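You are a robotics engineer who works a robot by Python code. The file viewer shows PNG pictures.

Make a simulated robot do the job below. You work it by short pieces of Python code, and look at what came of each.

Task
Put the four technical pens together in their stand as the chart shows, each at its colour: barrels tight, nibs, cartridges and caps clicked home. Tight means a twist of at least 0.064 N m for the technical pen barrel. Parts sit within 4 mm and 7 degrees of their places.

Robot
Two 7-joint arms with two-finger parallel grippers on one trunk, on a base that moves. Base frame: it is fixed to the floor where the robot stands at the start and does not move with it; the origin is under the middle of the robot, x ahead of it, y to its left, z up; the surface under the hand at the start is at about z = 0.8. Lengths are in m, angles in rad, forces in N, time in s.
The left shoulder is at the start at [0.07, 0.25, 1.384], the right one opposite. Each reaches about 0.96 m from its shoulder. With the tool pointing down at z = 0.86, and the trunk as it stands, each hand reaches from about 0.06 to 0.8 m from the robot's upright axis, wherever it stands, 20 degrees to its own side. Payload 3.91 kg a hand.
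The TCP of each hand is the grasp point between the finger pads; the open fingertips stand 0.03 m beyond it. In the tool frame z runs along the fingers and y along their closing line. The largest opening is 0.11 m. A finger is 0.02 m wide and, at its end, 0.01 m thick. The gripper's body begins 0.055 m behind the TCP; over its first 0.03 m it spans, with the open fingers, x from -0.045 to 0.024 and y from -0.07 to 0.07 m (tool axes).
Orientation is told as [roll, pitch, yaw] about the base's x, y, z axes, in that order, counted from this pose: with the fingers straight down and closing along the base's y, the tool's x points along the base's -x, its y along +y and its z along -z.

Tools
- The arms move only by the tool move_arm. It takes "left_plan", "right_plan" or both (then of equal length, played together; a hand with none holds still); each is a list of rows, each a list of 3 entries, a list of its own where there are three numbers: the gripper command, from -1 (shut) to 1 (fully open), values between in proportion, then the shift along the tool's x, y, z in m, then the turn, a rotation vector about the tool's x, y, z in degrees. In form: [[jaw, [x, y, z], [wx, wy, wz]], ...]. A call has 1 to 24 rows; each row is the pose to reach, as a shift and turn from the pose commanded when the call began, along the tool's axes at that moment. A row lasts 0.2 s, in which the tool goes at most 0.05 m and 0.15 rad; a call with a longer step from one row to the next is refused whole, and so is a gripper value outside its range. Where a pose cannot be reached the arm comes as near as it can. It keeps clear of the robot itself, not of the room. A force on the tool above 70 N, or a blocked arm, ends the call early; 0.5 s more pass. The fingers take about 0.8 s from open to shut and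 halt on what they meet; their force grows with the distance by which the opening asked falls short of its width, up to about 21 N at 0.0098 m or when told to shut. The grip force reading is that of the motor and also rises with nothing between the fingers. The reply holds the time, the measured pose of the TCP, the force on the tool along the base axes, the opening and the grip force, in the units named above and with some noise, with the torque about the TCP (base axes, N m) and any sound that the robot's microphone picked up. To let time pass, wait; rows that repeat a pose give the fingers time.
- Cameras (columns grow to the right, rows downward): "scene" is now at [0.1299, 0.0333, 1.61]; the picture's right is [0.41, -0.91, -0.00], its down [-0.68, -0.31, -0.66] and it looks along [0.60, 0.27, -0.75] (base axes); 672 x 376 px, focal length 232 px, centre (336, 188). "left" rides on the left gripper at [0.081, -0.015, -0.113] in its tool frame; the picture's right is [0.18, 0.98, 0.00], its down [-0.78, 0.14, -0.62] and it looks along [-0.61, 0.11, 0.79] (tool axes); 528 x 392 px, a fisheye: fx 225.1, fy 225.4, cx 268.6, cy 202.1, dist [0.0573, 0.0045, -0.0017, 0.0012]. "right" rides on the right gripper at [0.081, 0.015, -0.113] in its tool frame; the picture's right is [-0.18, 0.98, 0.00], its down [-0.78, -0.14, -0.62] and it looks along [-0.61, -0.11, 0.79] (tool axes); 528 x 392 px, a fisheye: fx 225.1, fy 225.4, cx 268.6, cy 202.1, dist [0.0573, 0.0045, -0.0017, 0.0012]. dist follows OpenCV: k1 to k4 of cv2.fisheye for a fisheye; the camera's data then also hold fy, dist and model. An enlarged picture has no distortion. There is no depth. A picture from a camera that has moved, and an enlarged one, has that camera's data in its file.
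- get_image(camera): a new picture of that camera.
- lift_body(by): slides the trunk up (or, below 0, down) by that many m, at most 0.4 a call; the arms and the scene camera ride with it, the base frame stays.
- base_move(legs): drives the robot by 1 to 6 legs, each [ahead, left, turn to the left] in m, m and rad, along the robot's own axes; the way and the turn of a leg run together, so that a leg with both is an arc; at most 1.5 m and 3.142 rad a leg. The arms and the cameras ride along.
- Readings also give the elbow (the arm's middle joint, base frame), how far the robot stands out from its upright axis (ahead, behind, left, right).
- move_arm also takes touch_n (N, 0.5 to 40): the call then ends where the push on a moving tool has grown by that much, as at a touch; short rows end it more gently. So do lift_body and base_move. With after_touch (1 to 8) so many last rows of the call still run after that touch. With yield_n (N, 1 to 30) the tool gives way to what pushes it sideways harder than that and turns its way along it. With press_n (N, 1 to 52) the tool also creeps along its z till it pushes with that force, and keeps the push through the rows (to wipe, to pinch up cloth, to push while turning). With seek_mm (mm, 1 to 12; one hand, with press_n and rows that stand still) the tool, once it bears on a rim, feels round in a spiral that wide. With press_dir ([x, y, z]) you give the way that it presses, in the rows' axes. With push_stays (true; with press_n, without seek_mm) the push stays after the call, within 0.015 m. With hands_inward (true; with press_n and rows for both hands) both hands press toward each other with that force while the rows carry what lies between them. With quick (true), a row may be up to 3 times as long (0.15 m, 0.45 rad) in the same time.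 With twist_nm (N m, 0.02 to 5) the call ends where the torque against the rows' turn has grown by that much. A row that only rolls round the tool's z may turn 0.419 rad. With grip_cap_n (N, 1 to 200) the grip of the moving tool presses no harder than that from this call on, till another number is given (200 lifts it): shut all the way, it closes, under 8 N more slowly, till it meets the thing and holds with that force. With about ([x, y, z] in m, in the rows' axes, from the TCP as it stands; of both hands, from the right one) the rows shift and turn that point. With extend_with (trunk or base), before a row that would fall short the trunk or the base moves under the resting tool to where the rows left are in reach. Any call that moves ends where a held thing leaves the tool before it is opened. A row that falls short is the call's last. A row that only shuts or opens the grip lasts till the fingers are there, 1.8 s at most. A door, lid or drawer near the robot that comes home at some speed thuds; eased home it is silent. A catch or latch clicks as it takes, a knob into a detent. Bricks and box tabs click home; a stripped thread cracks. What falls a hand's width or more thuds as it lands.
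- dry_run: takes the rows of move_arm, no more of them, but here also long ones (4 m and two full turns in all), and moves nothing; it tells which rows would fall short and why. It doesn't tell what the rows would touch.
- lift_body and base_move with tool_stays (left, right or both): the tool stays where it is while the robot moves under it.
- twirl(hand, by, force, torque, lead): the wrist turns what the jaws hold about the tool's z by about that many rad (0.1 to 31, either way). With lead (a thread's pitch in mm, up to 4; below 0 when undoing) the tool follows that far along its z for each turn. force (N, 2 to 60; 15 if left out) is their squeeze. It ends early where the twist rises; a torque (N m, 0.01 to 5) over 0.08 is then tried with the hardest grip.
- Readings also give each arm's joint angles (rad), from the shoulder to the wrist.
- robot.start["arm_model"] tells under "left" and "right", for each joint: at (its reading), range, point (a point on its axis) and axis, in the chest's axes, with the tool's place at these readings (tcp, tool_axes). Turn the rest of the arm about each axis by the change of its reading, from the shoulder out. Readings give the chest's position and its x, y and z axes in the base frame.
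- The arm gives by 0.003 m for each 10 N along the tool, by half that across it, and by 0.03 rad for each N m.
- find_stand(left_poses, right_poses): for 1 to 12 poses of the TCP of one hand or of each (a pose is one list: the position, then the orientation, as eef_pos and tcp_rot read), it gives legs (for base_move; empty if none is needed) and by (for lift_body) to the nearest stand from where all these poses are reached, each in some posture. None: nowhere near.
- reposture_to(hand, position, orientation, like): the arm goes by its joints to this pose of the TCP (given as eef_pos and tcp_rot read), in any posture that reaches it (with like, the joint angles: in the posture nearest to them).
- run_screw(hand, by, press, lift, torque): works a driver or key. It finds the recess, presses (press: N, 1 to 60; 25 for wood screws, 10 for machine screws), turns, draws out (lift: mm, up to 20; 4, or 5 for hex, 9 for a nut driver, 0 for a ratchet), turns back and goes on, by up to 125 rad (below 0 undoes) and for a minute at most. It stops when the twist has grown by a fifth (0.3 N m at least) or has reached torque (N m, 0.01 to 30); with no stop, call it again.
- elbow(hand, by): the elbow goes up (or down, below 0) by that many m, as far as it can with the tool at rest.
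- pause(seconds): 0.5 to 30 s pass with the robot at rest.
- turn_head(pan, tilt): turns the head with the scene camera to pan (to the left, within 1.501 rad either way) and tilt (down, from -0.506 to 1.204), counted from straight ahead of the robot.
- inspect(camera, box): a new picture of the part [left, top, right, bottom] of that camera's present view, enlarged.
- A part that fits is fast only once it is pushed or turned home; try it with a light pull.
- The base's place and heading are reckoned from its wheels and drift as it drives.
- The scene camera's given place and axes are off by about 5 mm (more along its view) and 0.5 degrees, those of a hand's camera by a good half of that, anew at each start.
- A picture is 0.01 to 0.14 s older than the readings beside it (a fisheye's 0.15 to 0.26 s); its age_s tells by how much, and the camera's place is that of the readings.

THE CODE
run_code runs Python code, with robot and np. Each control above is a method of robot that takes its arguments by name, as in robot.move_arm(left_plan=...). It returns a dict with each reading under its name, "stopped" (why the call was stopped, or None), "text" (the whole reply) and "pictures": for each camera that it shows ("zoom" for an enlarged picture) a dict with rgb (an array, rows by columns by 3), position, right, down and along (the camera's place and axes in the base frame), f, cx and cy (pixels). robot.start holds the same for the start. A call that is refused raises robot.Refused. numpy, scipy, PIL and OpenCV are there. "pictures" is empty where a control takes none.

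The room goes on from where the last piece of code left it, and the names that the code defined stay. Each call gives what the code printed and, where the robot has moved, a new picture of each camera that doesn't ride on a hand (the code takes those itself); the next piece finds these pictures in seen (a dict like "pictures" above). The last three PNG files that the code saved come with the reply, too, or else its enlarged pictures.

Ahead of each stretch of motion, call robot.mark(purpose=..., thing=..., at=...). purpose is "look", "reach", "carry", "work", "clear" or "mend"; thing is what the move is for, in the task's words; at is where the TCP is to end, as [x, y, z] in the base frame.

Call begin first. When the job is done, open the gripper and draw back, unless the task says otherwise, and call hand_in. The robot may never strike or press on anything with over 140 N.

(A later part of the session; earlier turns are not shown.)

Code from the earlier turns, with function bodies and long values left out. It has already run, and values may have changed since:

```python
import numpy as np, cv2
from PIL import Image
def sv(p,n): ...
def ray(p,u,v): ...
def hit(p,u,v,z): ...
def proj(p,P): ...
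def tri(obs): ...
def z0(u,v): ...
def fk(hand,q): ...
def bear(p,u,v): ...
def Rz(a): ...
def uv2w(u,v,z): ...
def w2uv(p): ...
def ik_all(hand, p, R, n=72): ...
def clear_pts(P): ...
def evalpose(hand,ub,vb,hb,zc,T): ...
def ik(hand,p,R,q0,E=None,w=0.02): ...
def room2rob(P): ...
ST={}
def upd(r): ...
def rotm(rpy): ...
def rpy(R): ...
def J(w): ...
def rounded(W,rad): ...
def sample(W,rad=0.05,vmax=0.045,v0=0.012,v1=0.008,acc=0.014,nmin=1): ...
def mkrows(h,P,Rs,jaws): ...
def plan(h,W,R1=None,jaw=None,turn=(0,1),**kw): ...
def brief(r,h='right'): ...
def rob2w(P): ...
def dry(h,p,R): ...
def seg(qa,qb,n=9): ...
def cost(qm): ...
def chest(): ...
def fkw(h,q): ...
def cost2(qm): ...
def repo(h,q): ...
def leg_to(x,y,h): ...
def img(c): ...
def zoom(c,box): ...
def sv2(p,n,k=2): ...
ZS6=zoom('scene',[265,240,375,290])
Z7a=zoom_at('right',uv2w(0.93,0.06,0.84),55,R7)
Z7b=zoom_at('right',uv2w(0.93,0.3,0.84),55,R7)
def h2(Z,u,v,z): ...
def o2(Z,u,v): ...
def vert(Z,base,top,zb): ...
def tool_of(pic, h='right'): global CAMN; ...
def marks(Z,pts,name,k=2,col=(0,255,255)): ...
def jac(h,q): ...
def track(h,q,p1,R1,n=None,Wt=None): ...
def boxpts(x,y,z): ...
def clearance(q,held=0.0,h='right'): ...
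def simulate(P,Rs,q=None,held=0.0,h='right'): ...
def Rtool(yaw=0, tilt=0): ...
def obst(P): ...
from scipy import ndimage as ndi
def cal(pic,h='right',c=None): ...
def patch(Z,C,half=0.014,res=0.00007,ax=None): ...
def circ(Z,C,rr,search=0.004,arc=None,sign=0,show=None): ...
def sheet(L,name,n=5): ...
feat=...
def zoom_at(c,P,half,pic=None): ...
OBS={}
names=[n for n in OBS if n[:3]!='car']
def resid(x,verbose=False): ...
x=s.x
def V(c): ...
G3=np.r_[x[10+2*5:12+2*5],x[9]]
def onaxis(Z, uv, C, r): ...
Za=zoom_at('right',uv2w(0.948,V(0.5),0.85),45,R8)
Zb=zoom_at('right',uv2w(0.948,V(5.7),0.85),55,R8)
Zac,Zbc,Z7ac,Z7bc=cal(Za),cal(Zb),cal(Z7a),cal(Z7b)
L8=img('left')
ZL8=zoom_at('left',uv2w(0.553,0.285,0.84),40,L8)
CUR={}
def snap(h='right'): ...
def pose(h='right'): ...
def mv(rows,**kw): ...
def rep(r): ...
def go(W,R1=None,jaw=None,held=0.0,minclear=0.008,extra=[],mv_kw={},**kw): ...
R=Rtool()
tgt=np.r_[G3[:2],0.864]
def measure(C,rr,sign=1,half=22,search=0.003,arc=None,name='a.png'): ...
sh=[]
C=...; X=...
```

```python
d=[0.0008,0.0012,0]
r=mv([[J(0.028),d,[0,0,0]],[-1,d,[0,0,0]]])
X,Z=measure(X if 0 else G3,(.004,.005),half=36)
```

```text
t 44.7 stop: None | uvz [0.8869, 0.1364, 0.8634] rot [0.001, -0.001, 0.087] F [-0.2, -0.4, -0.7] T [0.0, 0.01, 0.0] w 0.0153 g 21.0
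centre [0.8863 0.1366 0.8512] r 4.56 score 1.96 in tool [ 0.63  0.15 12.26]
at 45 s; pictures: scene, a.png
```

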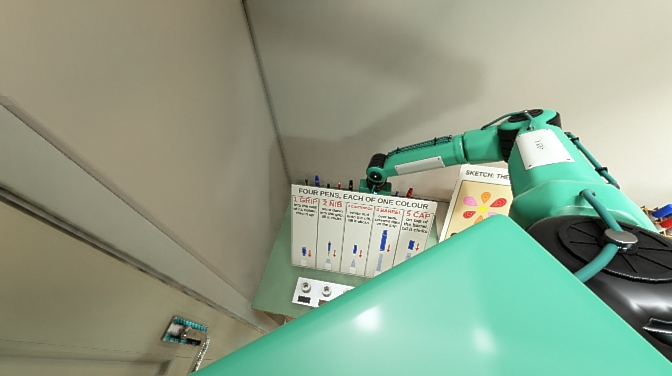

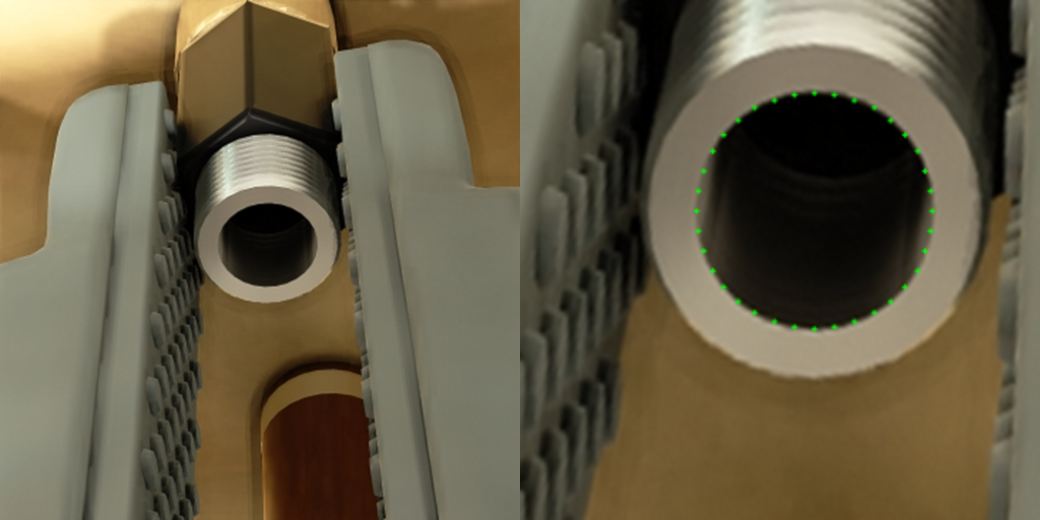

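```python
WELL={'black':np.array([0.552,0.3167]),'brown':np.array([0.552,0.2505]),'blue':np.array([0.552,0.184]),'red':np.array([0.552,0.1176])}
def carry_path(p0,p1,held,lift=0.025,ulane=0.912):
    a,b=w2uv(p0),w2uv(p1); zt=1.072+0.03+max(held,0.03)+0.012
    f=lambda t:a[1]+t*(b[1]-a[1])
    W=[(a[0],a[1],a[2]+lift+0.008),(ulane,a[1],max(a[2]+lift+0.045,0.935)),(ulane,f(0.05),zt-0.11),(0.83,f(0.3),zt),(0.70,f(0.6),zt),(b[0]+0.005,f(0.97),min(zt-0.03,b[2]+0.09)),b]
    return [uv2w(*w) for w in W]
p1=uv2w(*WELL['black'],0.925); R60=Rtool(np.radians(60))
W=carry_path(pose()[0],p1,0.057)
P,Rs,jw=plan('right',W,R60,jaw=-1,turn=(0.45,0.92),rad=[0.008,0.03,0.06,0.06,0.06,0.05],v0=0.008,acc=0.012,vmax=0.048)
q,s,m=simulate(P,Rs,held=0.04); print(len(P),s,np.round(q,2),np.round([w2uv(k) for k in fkw('right',q)[2][[3,5]]],3)); print(np.round([w2uv(p) for p in P],3).tolist())
print(robot.dry_run(right_plan=mkrows('right',P,Rs,jw))['text'])
for c in WELL:
    for z in (0.88,1.0,1.08):
        q2,s,m=simulate([uv2w(*WELL[c],z)],[R60],q=q); print(c,z,s,np.round(q2,2))
```

```text
20 upper:84w fore:30w wrist:32w body:35w cam:18c fing:69c held:32c lim:0.25 [ 1.21  0.39 -1.99  2.02  1.   -1.26  1.38] [[0.803 0.077 1.242]
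 [0.549 0.317 1.118]]
[[0.887, 0.136, 0.871], [0.887, 0.136, 0.891], [0.902, 0.136, 0.919], [0.912, 0.138, 0.961], [0.912, 0.142, 1.009], [0.904, 0.149, 1.055], [0.885, 0.16, 1.097], [0.858, 0.175, 1.133], [0.823, 0.192, 1.16], [0.781, 0.211, 1.171], [0.737, 0.229, 1.17], [0.695, 0.247, 1.156], [0.66, 0.263, 1.128], [0.63, 0.277, 1.094], [0.599, 0.292, 1.061], [0.571, 0.305, 1.025], [0.557, 0.313, 0.984], [0.554, 0.315, 0.953], [0.552, 0.316, 0.933], [0.552, 0.317, 0.925]]
every row is in reach
black 0.88 upper:80c fore:60c wrist:106c body:55c cam:166c fing:61c held:86c lim:0.54 [ 1.14  0.37 -2.02  1.93  0.94 -1.2   1.36]
black 1.0 upper:107w fore:122w wrist:145l body:110c cam:221c fing:117c held:141c lim:0.37 [ 1.32  0.41 -1.91  2.15  1.13 -1.35  1.41]
black 1.08 upper:98w fore:113w wrist:145l body:116l cam:225l fing:154c held:178c lim:0.27 [ 1.44  0.42 -1.79  2.24  1.3  -1.43  1.43]
brown 0.88 upper:85c fore:57c wrist:106c body:55c cam:166c fing:61c held:86c lim:0.44 [ 1.13  0.5  -2.09  2.07  0.83 -1.2   1.42]
brown 1.0 upper:97w fore:112w wrist:161c body:110c cam:221c fing:117c held:141c lim:0.21 [ 1.31  0.54 -1.97  2.31  1.04 -1.35  1.46]
brown 1.08 upper:88w fore:103w wrist:198c body:147c cam:258c fing:154c held:178c lim:0.10 [ 1.44  0.56 -1.85  2.41  1.24 -1.43  1.48]
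blue 0.88 upper:92c fore:58c wrist:106c body:55c cam:166c fing:61c held:86c lim:0.32 [ 1.11  0.64 -2.16  2.2   0.7  -1.19  1.44]
blue 1.0 upper:94w fore:109w wrist:161c body:110c cam:221c fing:117c held:141c lim:0.06 [ 1.3   0.69 -2.06  2.45  0.92 -1.34  1.47]
blue 1.08 upper:85w fore:100w wrist:198c body:147c cam:258c fing:154c held:178c lim:-0.06 [ 1.44  0.71 -1.92  2.57  1.15 -1.42  1.49]
red 0.88 upper:114c fore:64c wrist:106c body:55c cam:166c fing:61c held:85c lim:0.23 [ 1.09  0.79 -2.25  2.29  0.56 -1.16  1.44]
red 1.0 upper:101w fore:116w wrist:161c body:110c cam:221c fing:117c held:141c lim:-0.05 [ 1.28  0.87 -2.17  2.56  0.77 -1.33  1.44]
red 1.08 upper:95w fore:110w wrist:198c body:147c cam:258c fing:154c held:178c lim:-0.19 [ 1.44  0.91 -2.03  2.7   1.02 -1.42  1.44]
at 45 s; pictures: scene
```

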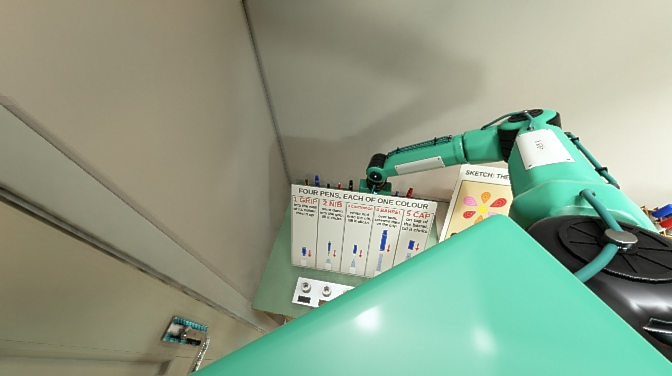

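```python
robot.mark(purpose='carry',thing='black grip',at=uv2w(*WELL['black'],0.88).tolist())
r=mv(mkrows('right',P,Rs,jw)); print(r['right_joint angles'],r['chest position'])
def two(C,hr=40,hl=30,name='a.png',pts=[]):
    snap('left'); A=cal(zoom_at('right',C,hr,CUR['right'])); B=cal(zoom_at('left',C,hl,CUR['left']),'left'); ims=[]
    for Z in(A,B):
        im=cv2.resize(Z['rgb'],None,fx=1.5,fy=1.5,interpolation=cv2.INTER_CUBIC)
        for P_ in pts:
            u,v=(proj(Z,P_)+0.5)*1.5-0.5; cv2.circle(im,(int(round(u)),int(round(v))),1,(0,255,0),-1)
        ims.append(im if Z is A else im[::-1,::-1])
    Hh=max(i.shape[0] for i in ims); ims=[np.pad(i,((0,Hh-i.shape[0]),(0,0),(0,0))) for i in ims]
    Image.fromarray(np.hstack(ims)).save(name); return A,B
A,B=two(uv2w(*WELL['black'],0.868),50,35)
sv2(CUR['right'],'b.png'); sv2(CUR['left'],'c.png')
```

```text
t 49.9 stop: None | uvz [0.5551, 0.3197, 0.9249] rot [-0.004, 0.006, 1.132] F [0.2, 0.2, -0.5] T [0.01, 0.03, 0.02] w 0.0153 g 21.4
[1.21, 0.38, -1.99, 2.011, 1.009, -1.258, 1.379] [0.2277, 0.1623, 1.3836]
at 50 s; pictures: scene, a.png, b.png, c.png
```

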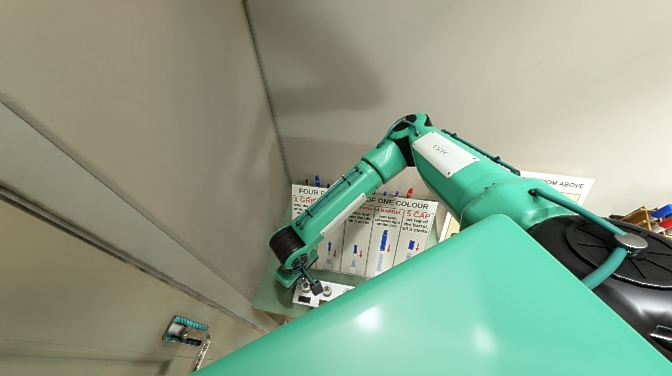

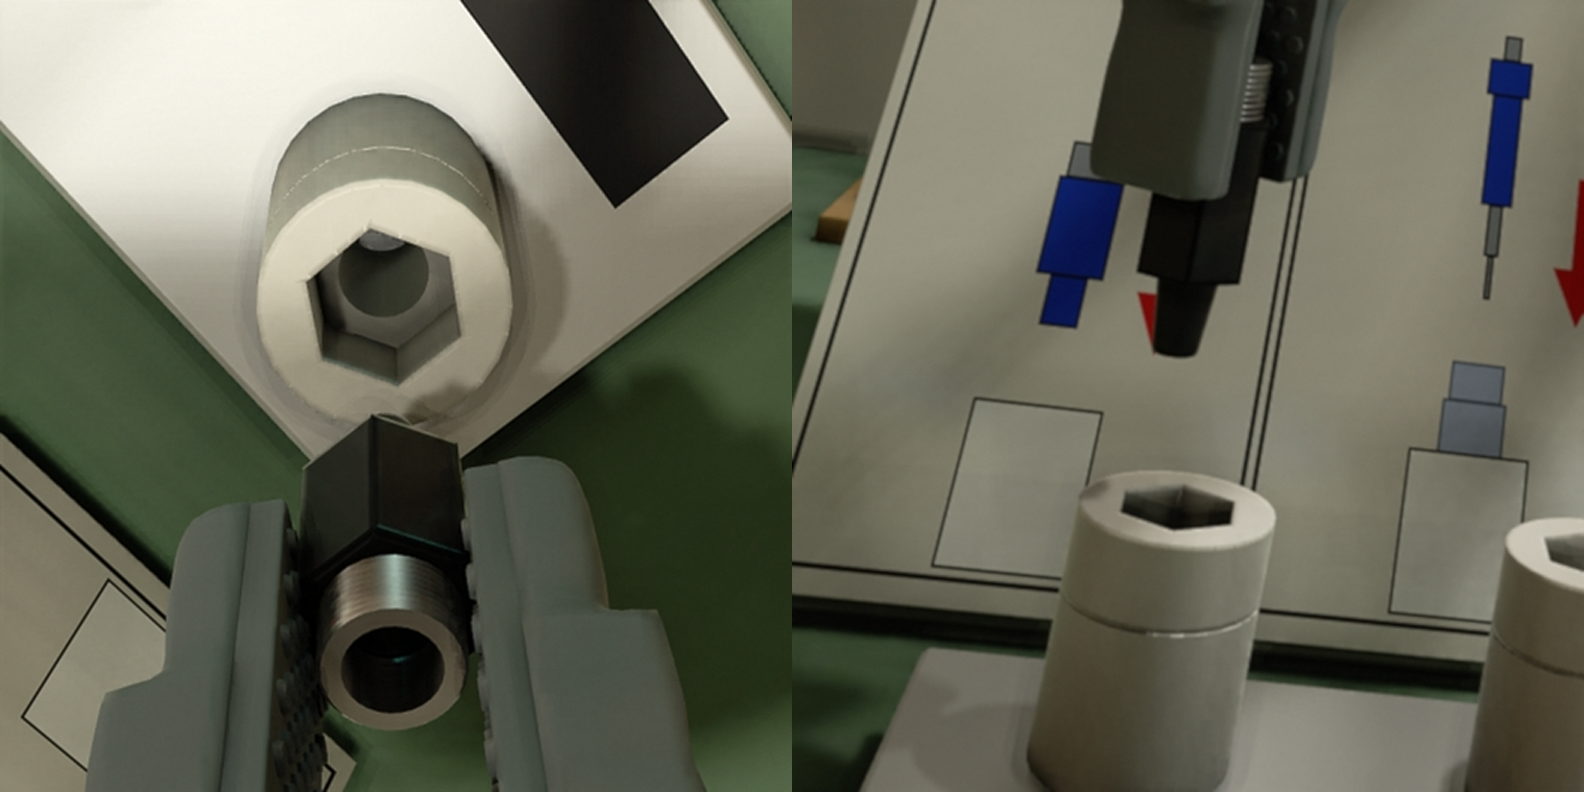

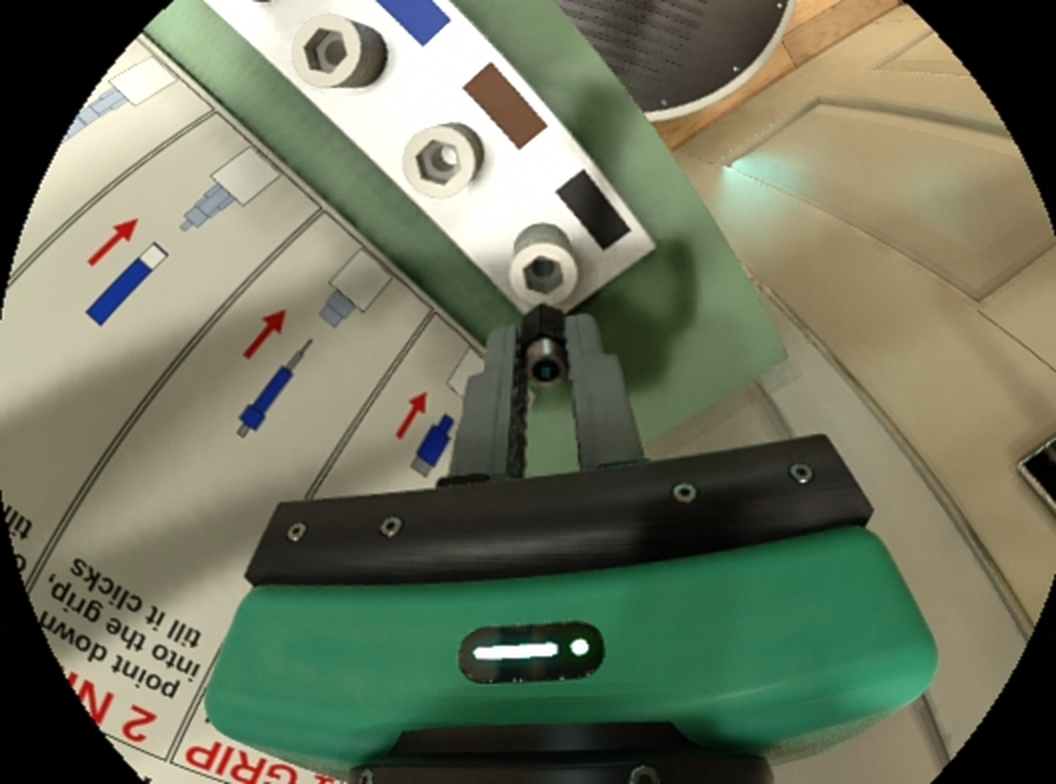

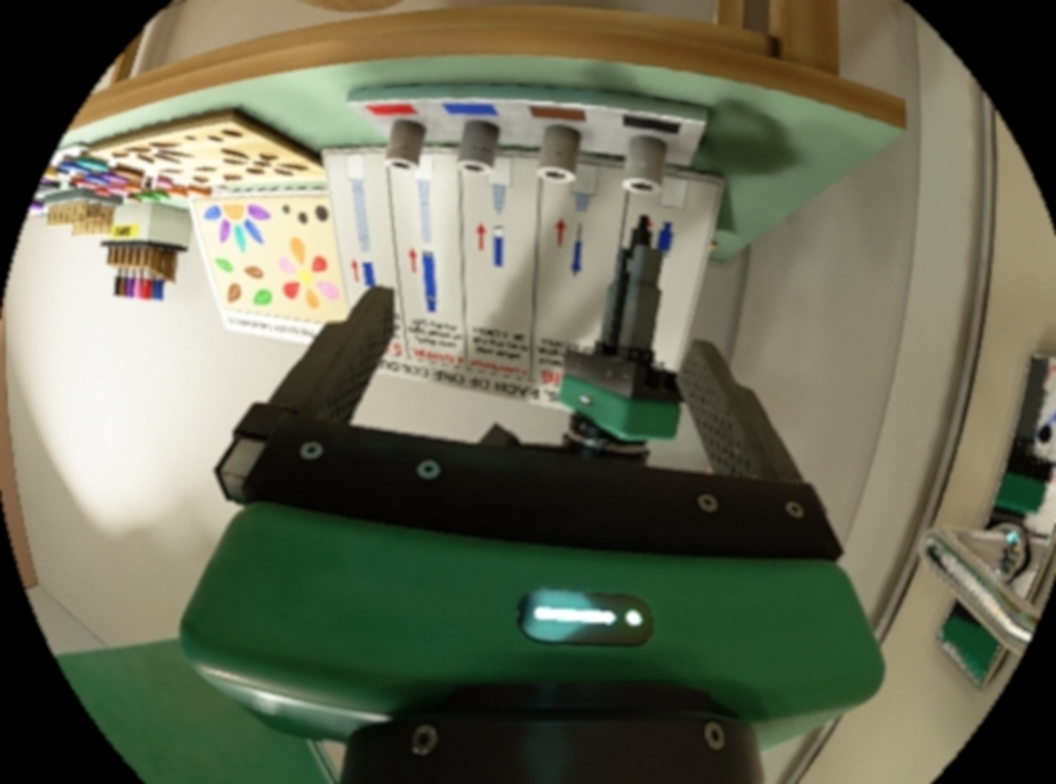

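```python
def side(Z,C,zr=(-0.02,0.05),half=0.022,res=0.0001):
    # view on the upright plane through C that faces the camera; returns image, lateral axis
    d=C-Z['position']; d[2]=0; d/=np.linalg.norm(d); e=np.array([d[1],-d[0],0])   # e: to the right as seen upright
    gs=np.arange(-half,half+res/2,res); gz=np.arange(zr[1],zr[0],-res)
    P=C+gs[None,:,None]*e+gz[:,None,None]*np.array([0,0,1.]); uv=proj(Z,P).astype(np.float32)
    return cv2.remap(Z['rgb'],uv[...,0],uv[...,1],cv2.INTER_CUBIC),gs,gz+C[2],e,d
def annotate(im,gs,gz,gain=0.7):
    im=(255*(im/255.)**gain).astype(np.uint8).copy(); res=gs[1]-gs[0]
    for z in np.arange(np.ceil(gz[-1]*1000),gz[0]*1000):
        y=int(round((gz[0]-z/1000)/res)); L=14 if z%5==0 else 6; cv2.line(im,(0,y),(L,y),(0,255,255),1); cv2.line(im,(im.shape[1]-L,y),(im.shape[1],y),(0,255,255),1)
        if z%10==0: cv2.putText(im,str(int(z)),(16,y+4),cv2.FONT_HERSHEY_SIMPLEX,0.4,(0,255,255),1)
    x0=int(round(-gs[0]/res)); im[::4,x0]=(0,255,0); return im
p,Rt=A['tool']; sh=[]
top0=p+Rt@[0.0006,0.00015,0.01226]
X,r_,s=circ(A,top0,(.004,.005),0.003,sign=1,show=sh); print('grip top in tool',np.round(Rt.T@(X-p)*1e3,2),r_)
WO={}
for c in ('black','brown','blue'):
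    Zr=zoom_at('right',uv2w(*WELL[c],0.846),30,CUR['right']); Z=cal(Zr)
    X,r_,s=circ(Z,uv2w(*WELL[c],0.846),(.0135,.016),0.006,sign=-1,show=sh); WO[c]=(Z,*proj(Z,X)); print(c,np.round(w2uv(X),4),r_)
sheet(sh,'b.png',4)
C=hit(*WO['black'],0.846)
ims=[annotate(*side(Z,C,(-0.03,0.07))[:3]) for Z in(A,B)]; Image.fromarray(np.hstack(ims)).save('a.png')
im,g,e1,e2=patch(A,C,half=0.02,res=0.00005); Image.fromarray(im).save('c.png')
print(rpy(Rt))
```

```text
grip top in tool [ 0.71 -0.02 12.26] 0.00454781880300893
black [0.5504 0.3133 0.846 ] 0.014929986740996284
brown [0.5501 0.2474 0.846 ] 0.014702782092551665
blue [0.5502 0.1813 0.846 ] 0.014712952269406507
[-0.00418503  0.01004721  1.13021773]
at 50 s; pictures: b.png, a.png, c.png
```

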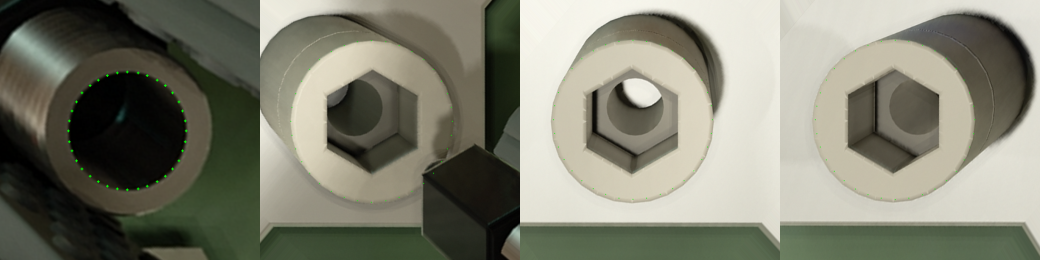

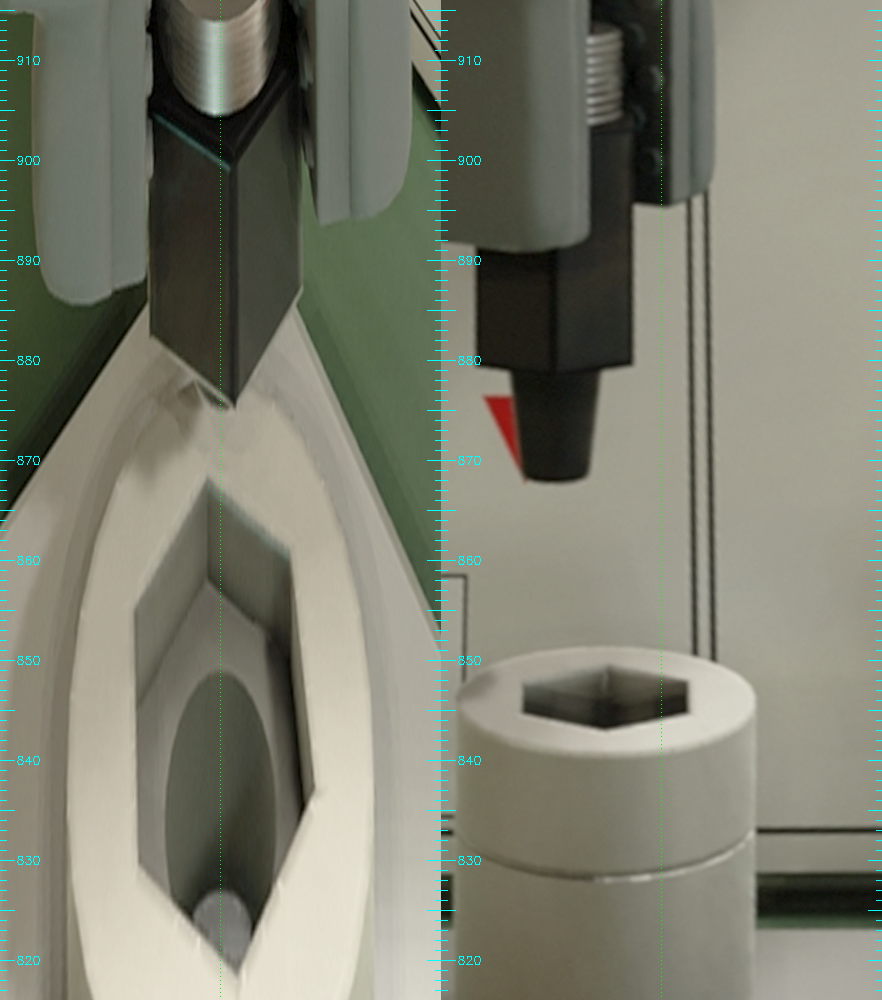

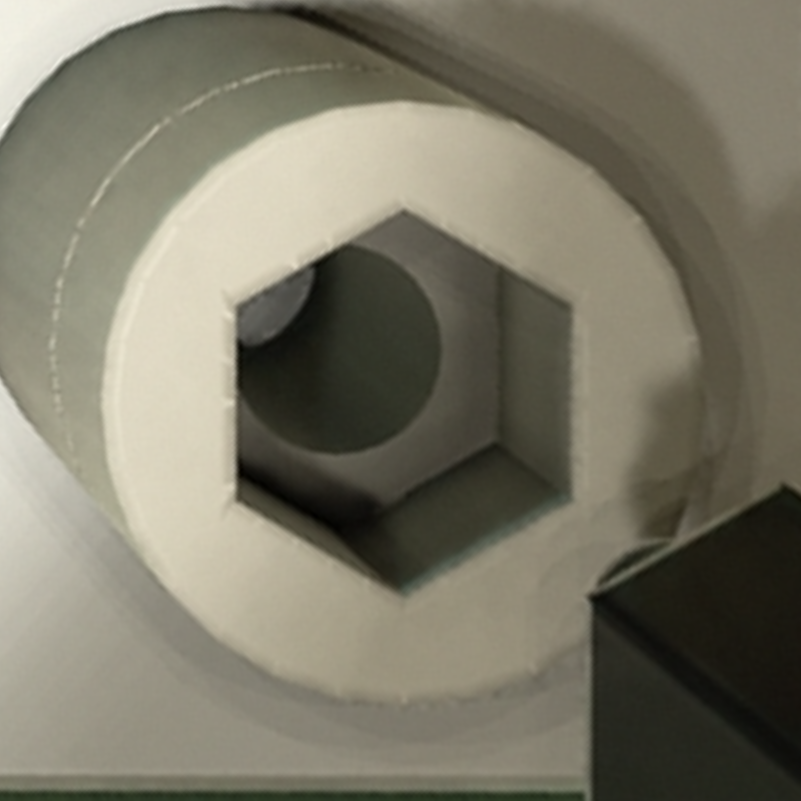

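```python
def lateral(Z,C,z0,z1,r,guess=0.0,search=0.004,tol=0.0005,half=0.022):
    im,gs,gz,e,d=side(Z,C,(z0-C[2],z1-C[2]),half=half,res=0.00005)
    f=np.sqrt(im.astype(float)+8); g=np.linalg.norm(ndi.gaussian_filter1d(f,2.5,axis=1,order=1),axis=2); g=np.median(g,axis=0)
    best=(-1,)
    for rr_ in np.arange(r-tol,r+tol+1e-9,0.000025):
        cs=np.arange(guess-search,guess+search,0.000025); s=np.sqrt(np.interp(cs-rr_,gs,g)*np.interp(cs+rr_,gs,g)); i=s.argmax()
        if s[i]>best[0]: best=(s[i],cs[i],rr_)
    return best[1],best[2],e,best[0]
def show_sides(Zs,C,zr,dets=(),name='a.png',half=0.022):
    ims=[]
    for k,Z in enumerate(Zs):
        im,gs,gz,e,d=side(Z,C,zr,half=half); im=annotate(im,gs,gz)
        for kk,z0,z1,c,r_ in dets:
            if kk==k:
                for s_ in(-1,1):
                    xx=int(round((c+s_*r_-gs[0])/0.0001)); 
                    if 0<=xx<im.shape[1]: im[max(0,int((gz[0]-z1)/0.0001)):max(0,int((gz[0]-z0)/0.0001)):3,xx]=(255,0,255)
        ims.append(im)
    Image.fromarray(np.hstack(ims)).save(name)
for c in WELL: WELL[c]=np.array([0.5502,0.3133-0.066*list(WELL).index(c)])
ZW=0.846
p,R=pose(); lev=np.array([0.0007,0,0.045])
tgt=p+uv2w(-0.0051,-0.0052,0)+R@lev-R60@lev; tgt[2]=0.894
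go([np.r_[tgt[:2],0.915],tgt],R60,jaw=-1,rad=0.008,v0=0.008,v1=0.006,acc=0.006,turn=(0,0.4))
C=uv2w(*WELL['black'],ZW); A,B=two(C+[0,0,0.015],45,32,'b.png')
dets=[]
for k,Z in enumerate((A,B)):
    a=lateral(Z,C,0.853 if k else 0.851,0.860,0.0083,search=0.008,tol=0.001); b=lateral(Z,C,0.836,0.842,0.015,search=0.008,tol=0.0006)
    dets+=[(k,0.853,0.860,*a[:2]),(k,0.836,0.842,*b[:2])]; print(np.round([a[0]*1e3,a[1]*1e3,b[0]*1e3,b[1]*1e3],2),np.round(w2uv(a[2]),2))
show_sides((A,B),C,(-0.025,0.045),dets)
```

```text
4 rows upper:88c fore:68c wrist:116c body:64c cam:176c fing:71c held:95c lim:0.50
t 51.0 stop: None | uvz [0.5479, 0.314, 0.8943] rot [0.001, 0.002, 1.134] F [-0.9, -0.6, -0.2] T [0.0, -0.02, -0.03] w 0.0153 g 20.7
[-0.45  9.15  5.65 15.6 ] [ 0.77 -0.64  0.  ]
[-4.42  7.97 -5.5  14.9 ] [-0.01 -1.    0.  ]
at 51 s; pictures: scene, b.png, a.png
```

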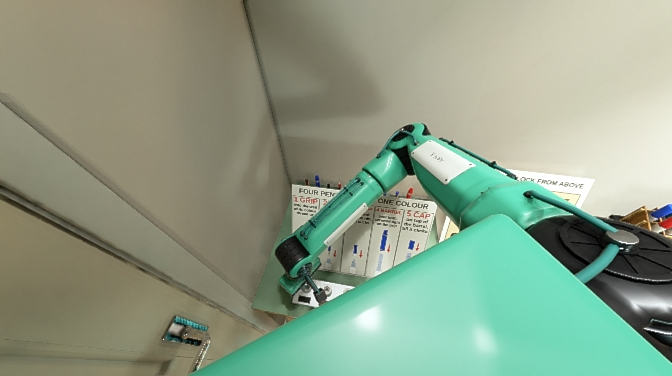

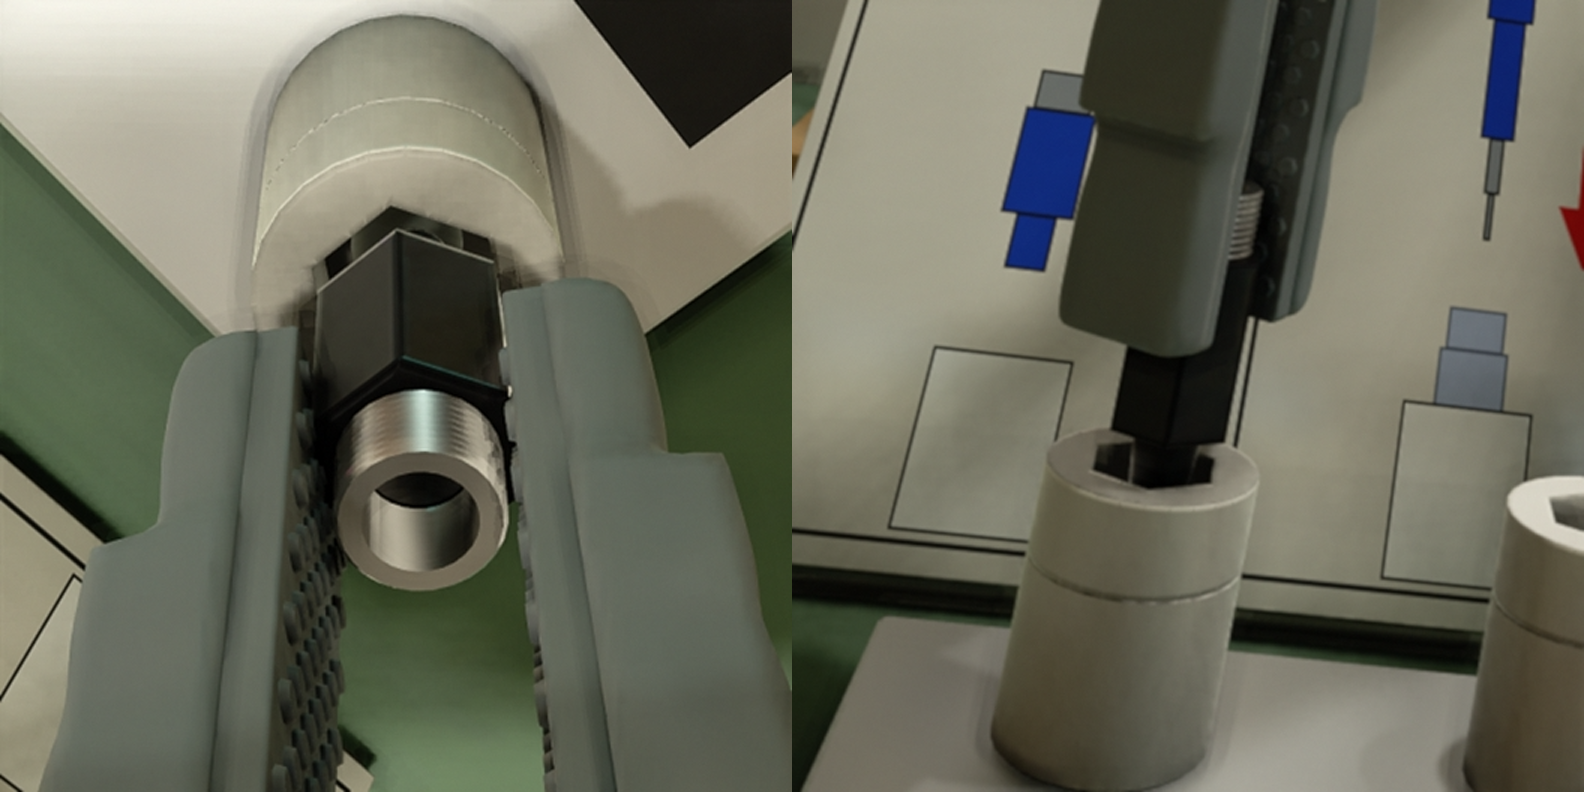

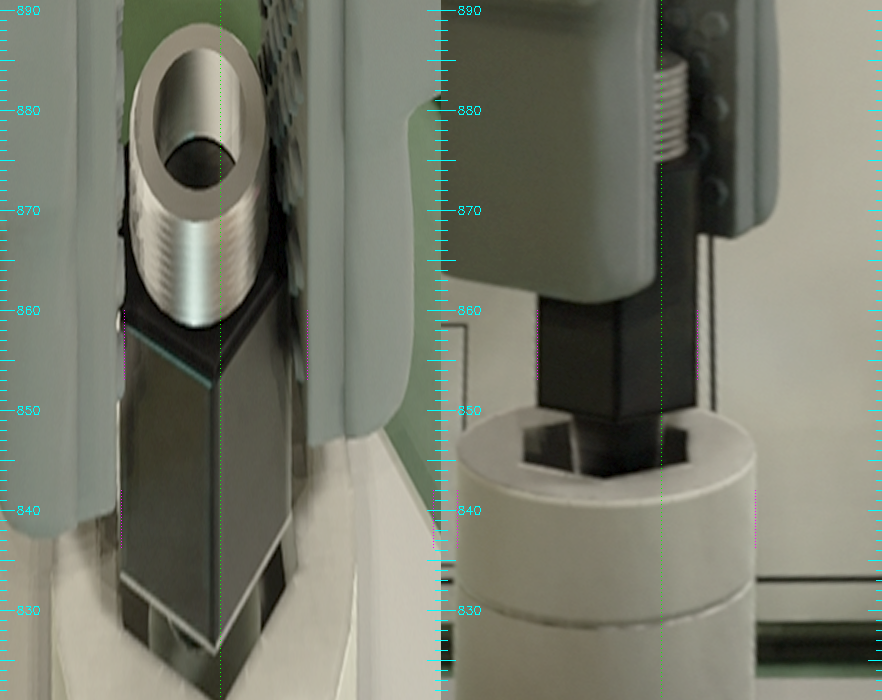

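```python
def step(duvz,jaw=-1,n=1,hold=0,**kw):
    p,R=pose(); d=R.T@uv2w(*duvz)
    rows=[[jaw,(d*(i+1)/n).tolist(),[0,0,0]] for i in range(n)]; rows+=[rows[-1]]*hold
    return mv(rows,**kw)
print(w2uv(ST['right_eef_pos']))
r=step([0.0014,0.0011,-0.0015]); print(w2uv(ST['right_eef_pos']))
A,B=two(C+[0,0,0.015],36,32,'b.png')
a=lateral(B,C,0.852,0.858,0.008,search=0.008,tol=0.001); b=lateral(B,C,0.836,0.842,0.015,search=0.008,tol=0.0006); print((a[0]-b[0])*1e3,a[1],b[1])
```

```text
[0.54552058 0.31391992 0.8955    ]
t 51.5 stop: None | uvz [0.5504, 0.3145, 0.8929] rot [0.001, 0.002, 1.134] F [0.7, -0.4, -1.2] T [0.0, 0.0, 0.02] w 0.0153 g 21.0
[0.54820057 0.31710389 0.8941    ]
0.9250000000000265 0.008024999999999994 0.014950000000000015
at 52 s; pictures: scene, b.png
```

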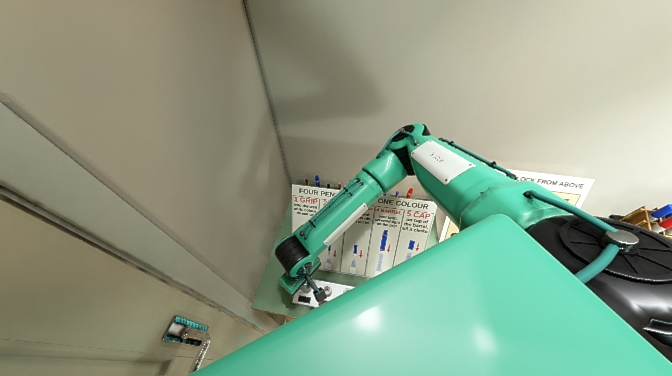

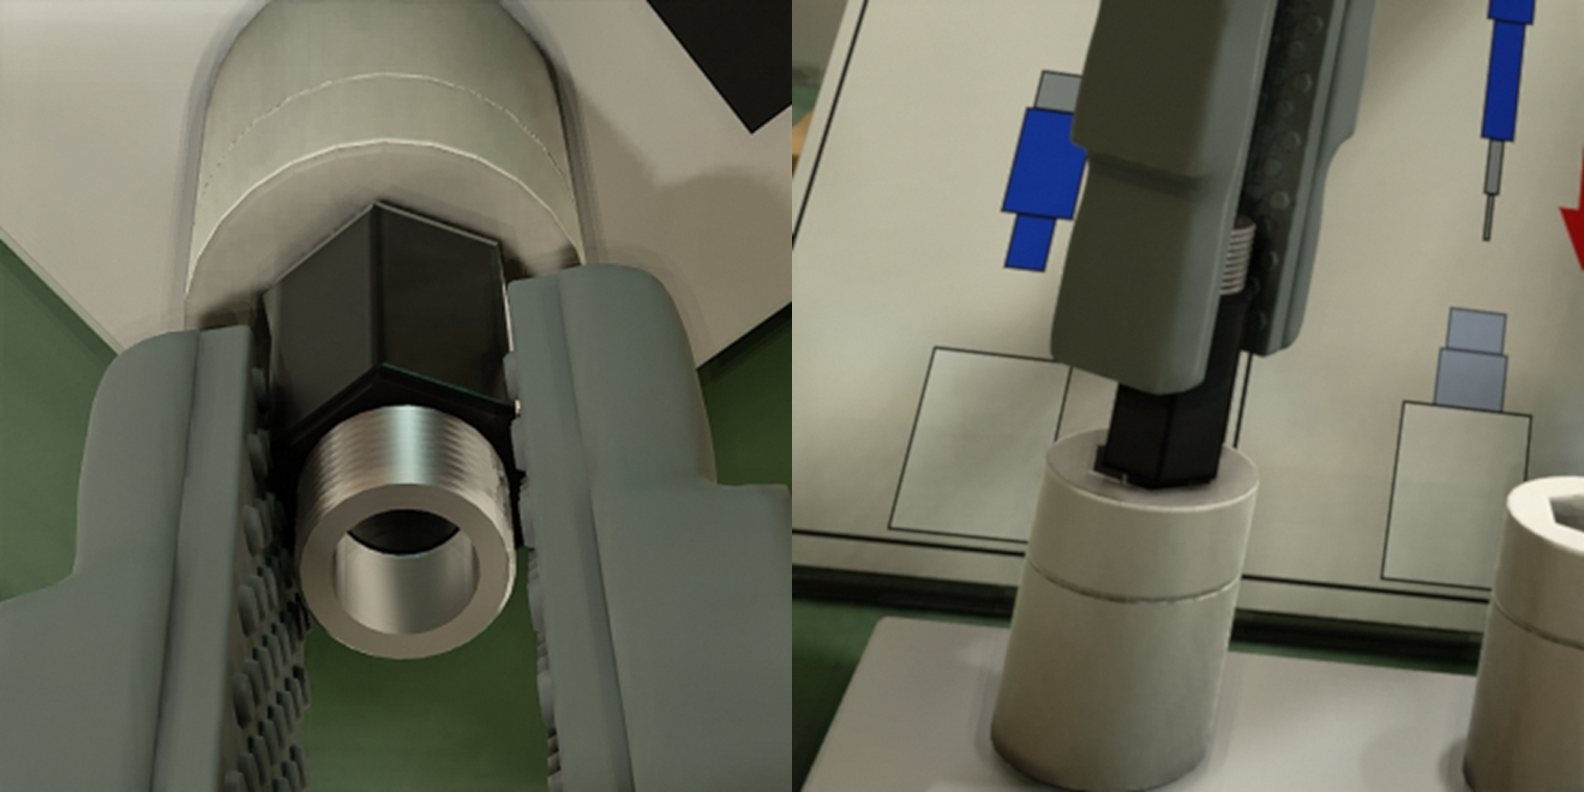

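```python
r=upd(robot.pause(seconds=0.5)); snap(); rep(r); print(w2uv(ST['right_eef_pos']))
A,B=two(C+[0,0,0.015],36,32,'b.png')
a=lateral(B,C,0.850,0.856,0.008,search=0.008,tol=0.001); b=lateral(B,C,0.836,0.842,0.015,search=0.008,tol=0.0006); print((a[0]-b[0])*1e3,a[1],b[1])
show_sides((A,B),C,(-0.025,0.045))
p,Rt=A['tool']; print(np.round(Rt.T@(pose()[0]-np.array(ST['right_eef_pos']))*1e3,2))
WO2={}
for c in ('brown','blue'):
    Zr=zoom_at('right',uv2w(*WELL[c],0.846),36,CUR['right']); Z=cal(Zr)
    X,r_,s=circ(Z,uv2w(*WELL[c],0.846),(.0135,.016),0.006,sign=-1); print(c,np.round(w2uv(X),4),r_)
```

```text
t 52.0 stop: None | uvz [0.5504, 0.3143, 0.8929] rot [0.001, 0.002, 1.134] F [0.0, 0.3, 0.1] T [0.0, -0.01, -0.01] w 0.0153 g 20.9
[0.54818359 0.31690461 0.8941    ]
0.7750000000000222 0.008224999999999993 0.014950000000000015
[ 1.09 -3.24  1.17]
brown [0.5507 0.248  0.846 ] 0.014856696175080413
blue [0.5506 0.1816 0.846 ] 0.014844042640351364
at 52 s; pictures: scene, b.png, a.png
```

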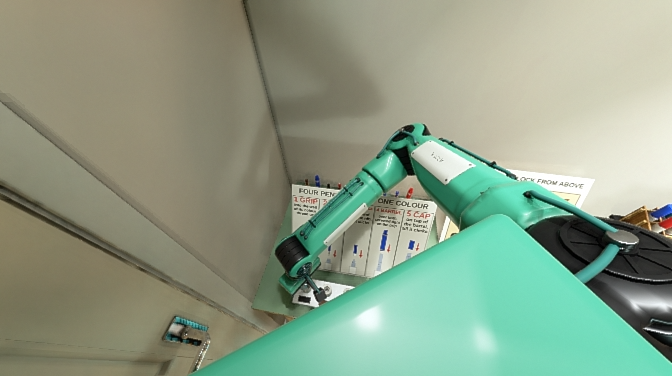

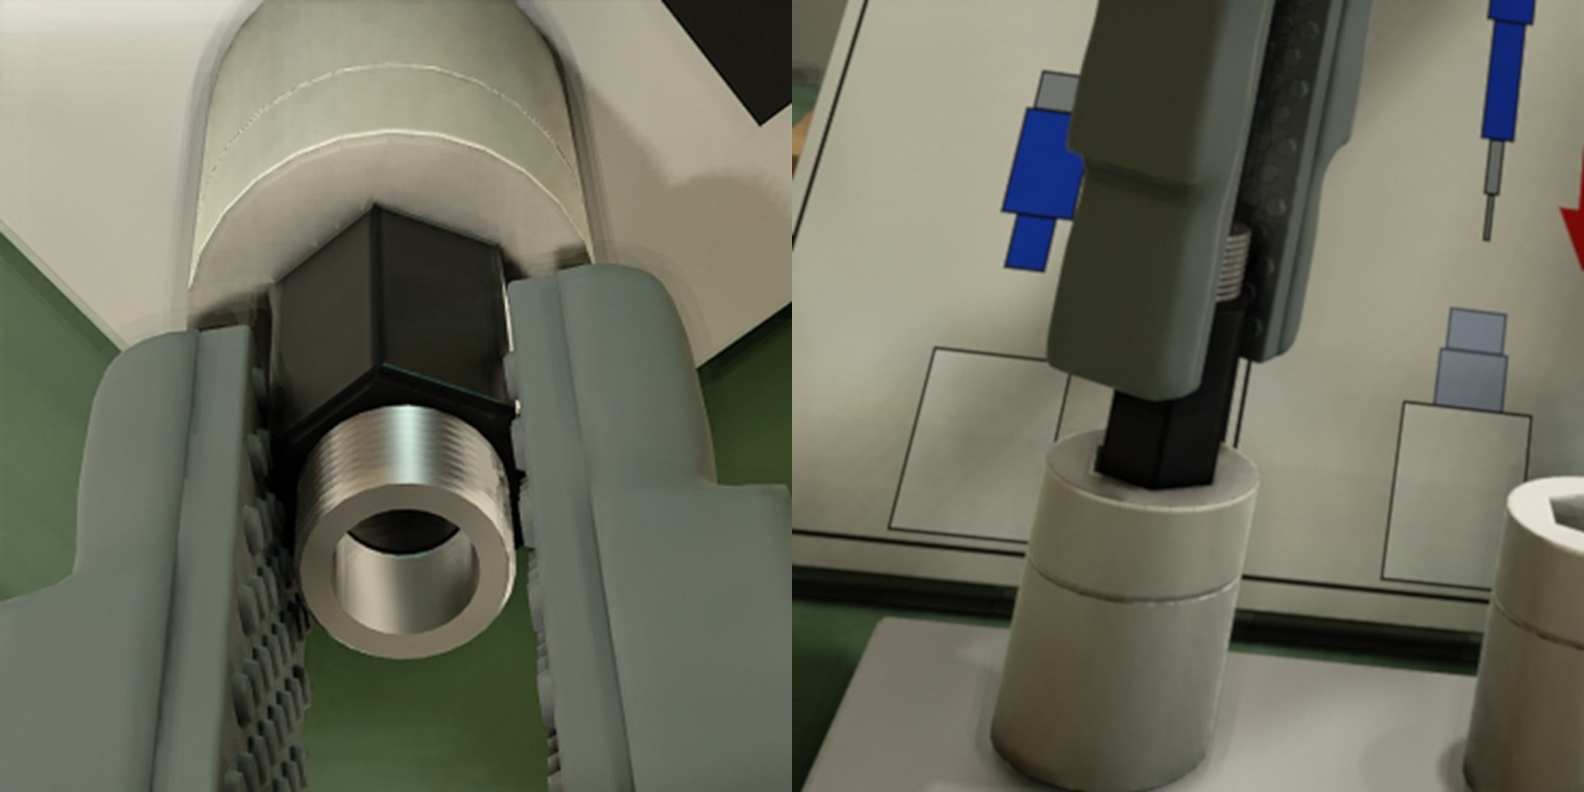

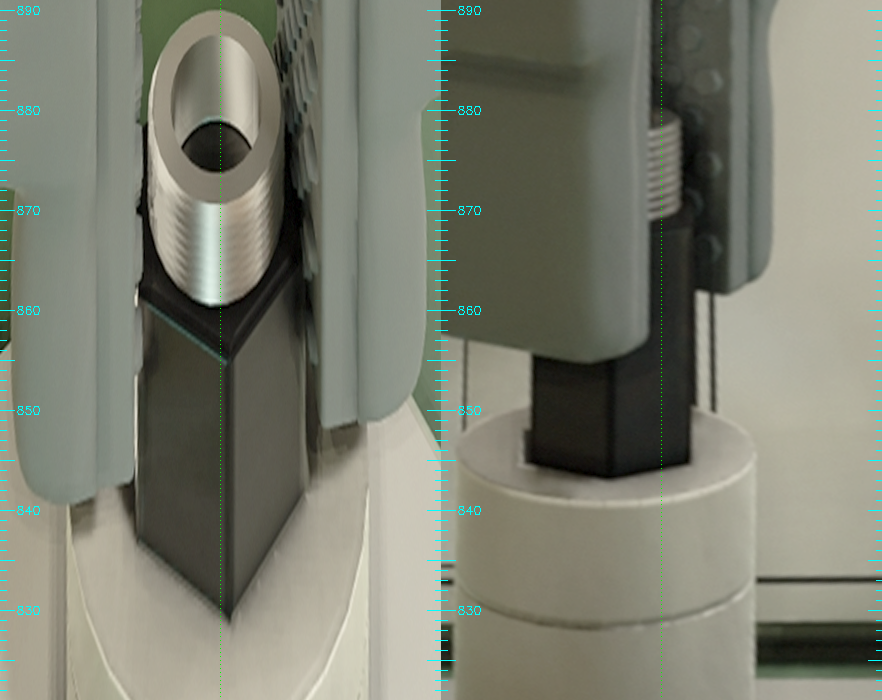

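```python
robot.mark(purpose='carry',thing='black grip',at=uv2w(*WELL['black'],0.879).tolist())
p,R=pose(); rows=[[-1,(R.T@uv2w(0,0.0003,-z)).tolist(),[0,0,0]] for z in (0.002,0.006,0.010,0.012,0.0135,0.015,0.0165)]
r=mv(rows,touch_n=5)
A,B=two(C+[0,0,0.015],36,32,'b.png'); show_sides((A,B),C,(-0.025,0.045))
```

```text
t 53.8 stop: stopped in row 6 (right hand): the force on the tool changed by as much as was asked; the commanded pose now lies on the row's line, as far along as the tool got | uvz [0.5493, 0.3157, 0.8809] rot [0.001, 0.0, 1.134] F [0.5, 1.6, -1.2] T [0.04, -0.04, -0.03] w 0.0153 g 20.9
   >> stopped in row 6 (right hand): the force on the tool changed by as much as was asked; the commanded pose now lies on the row's line, as far along as the tool got
at 54 s; pictures: scene, b.png, a.png
```

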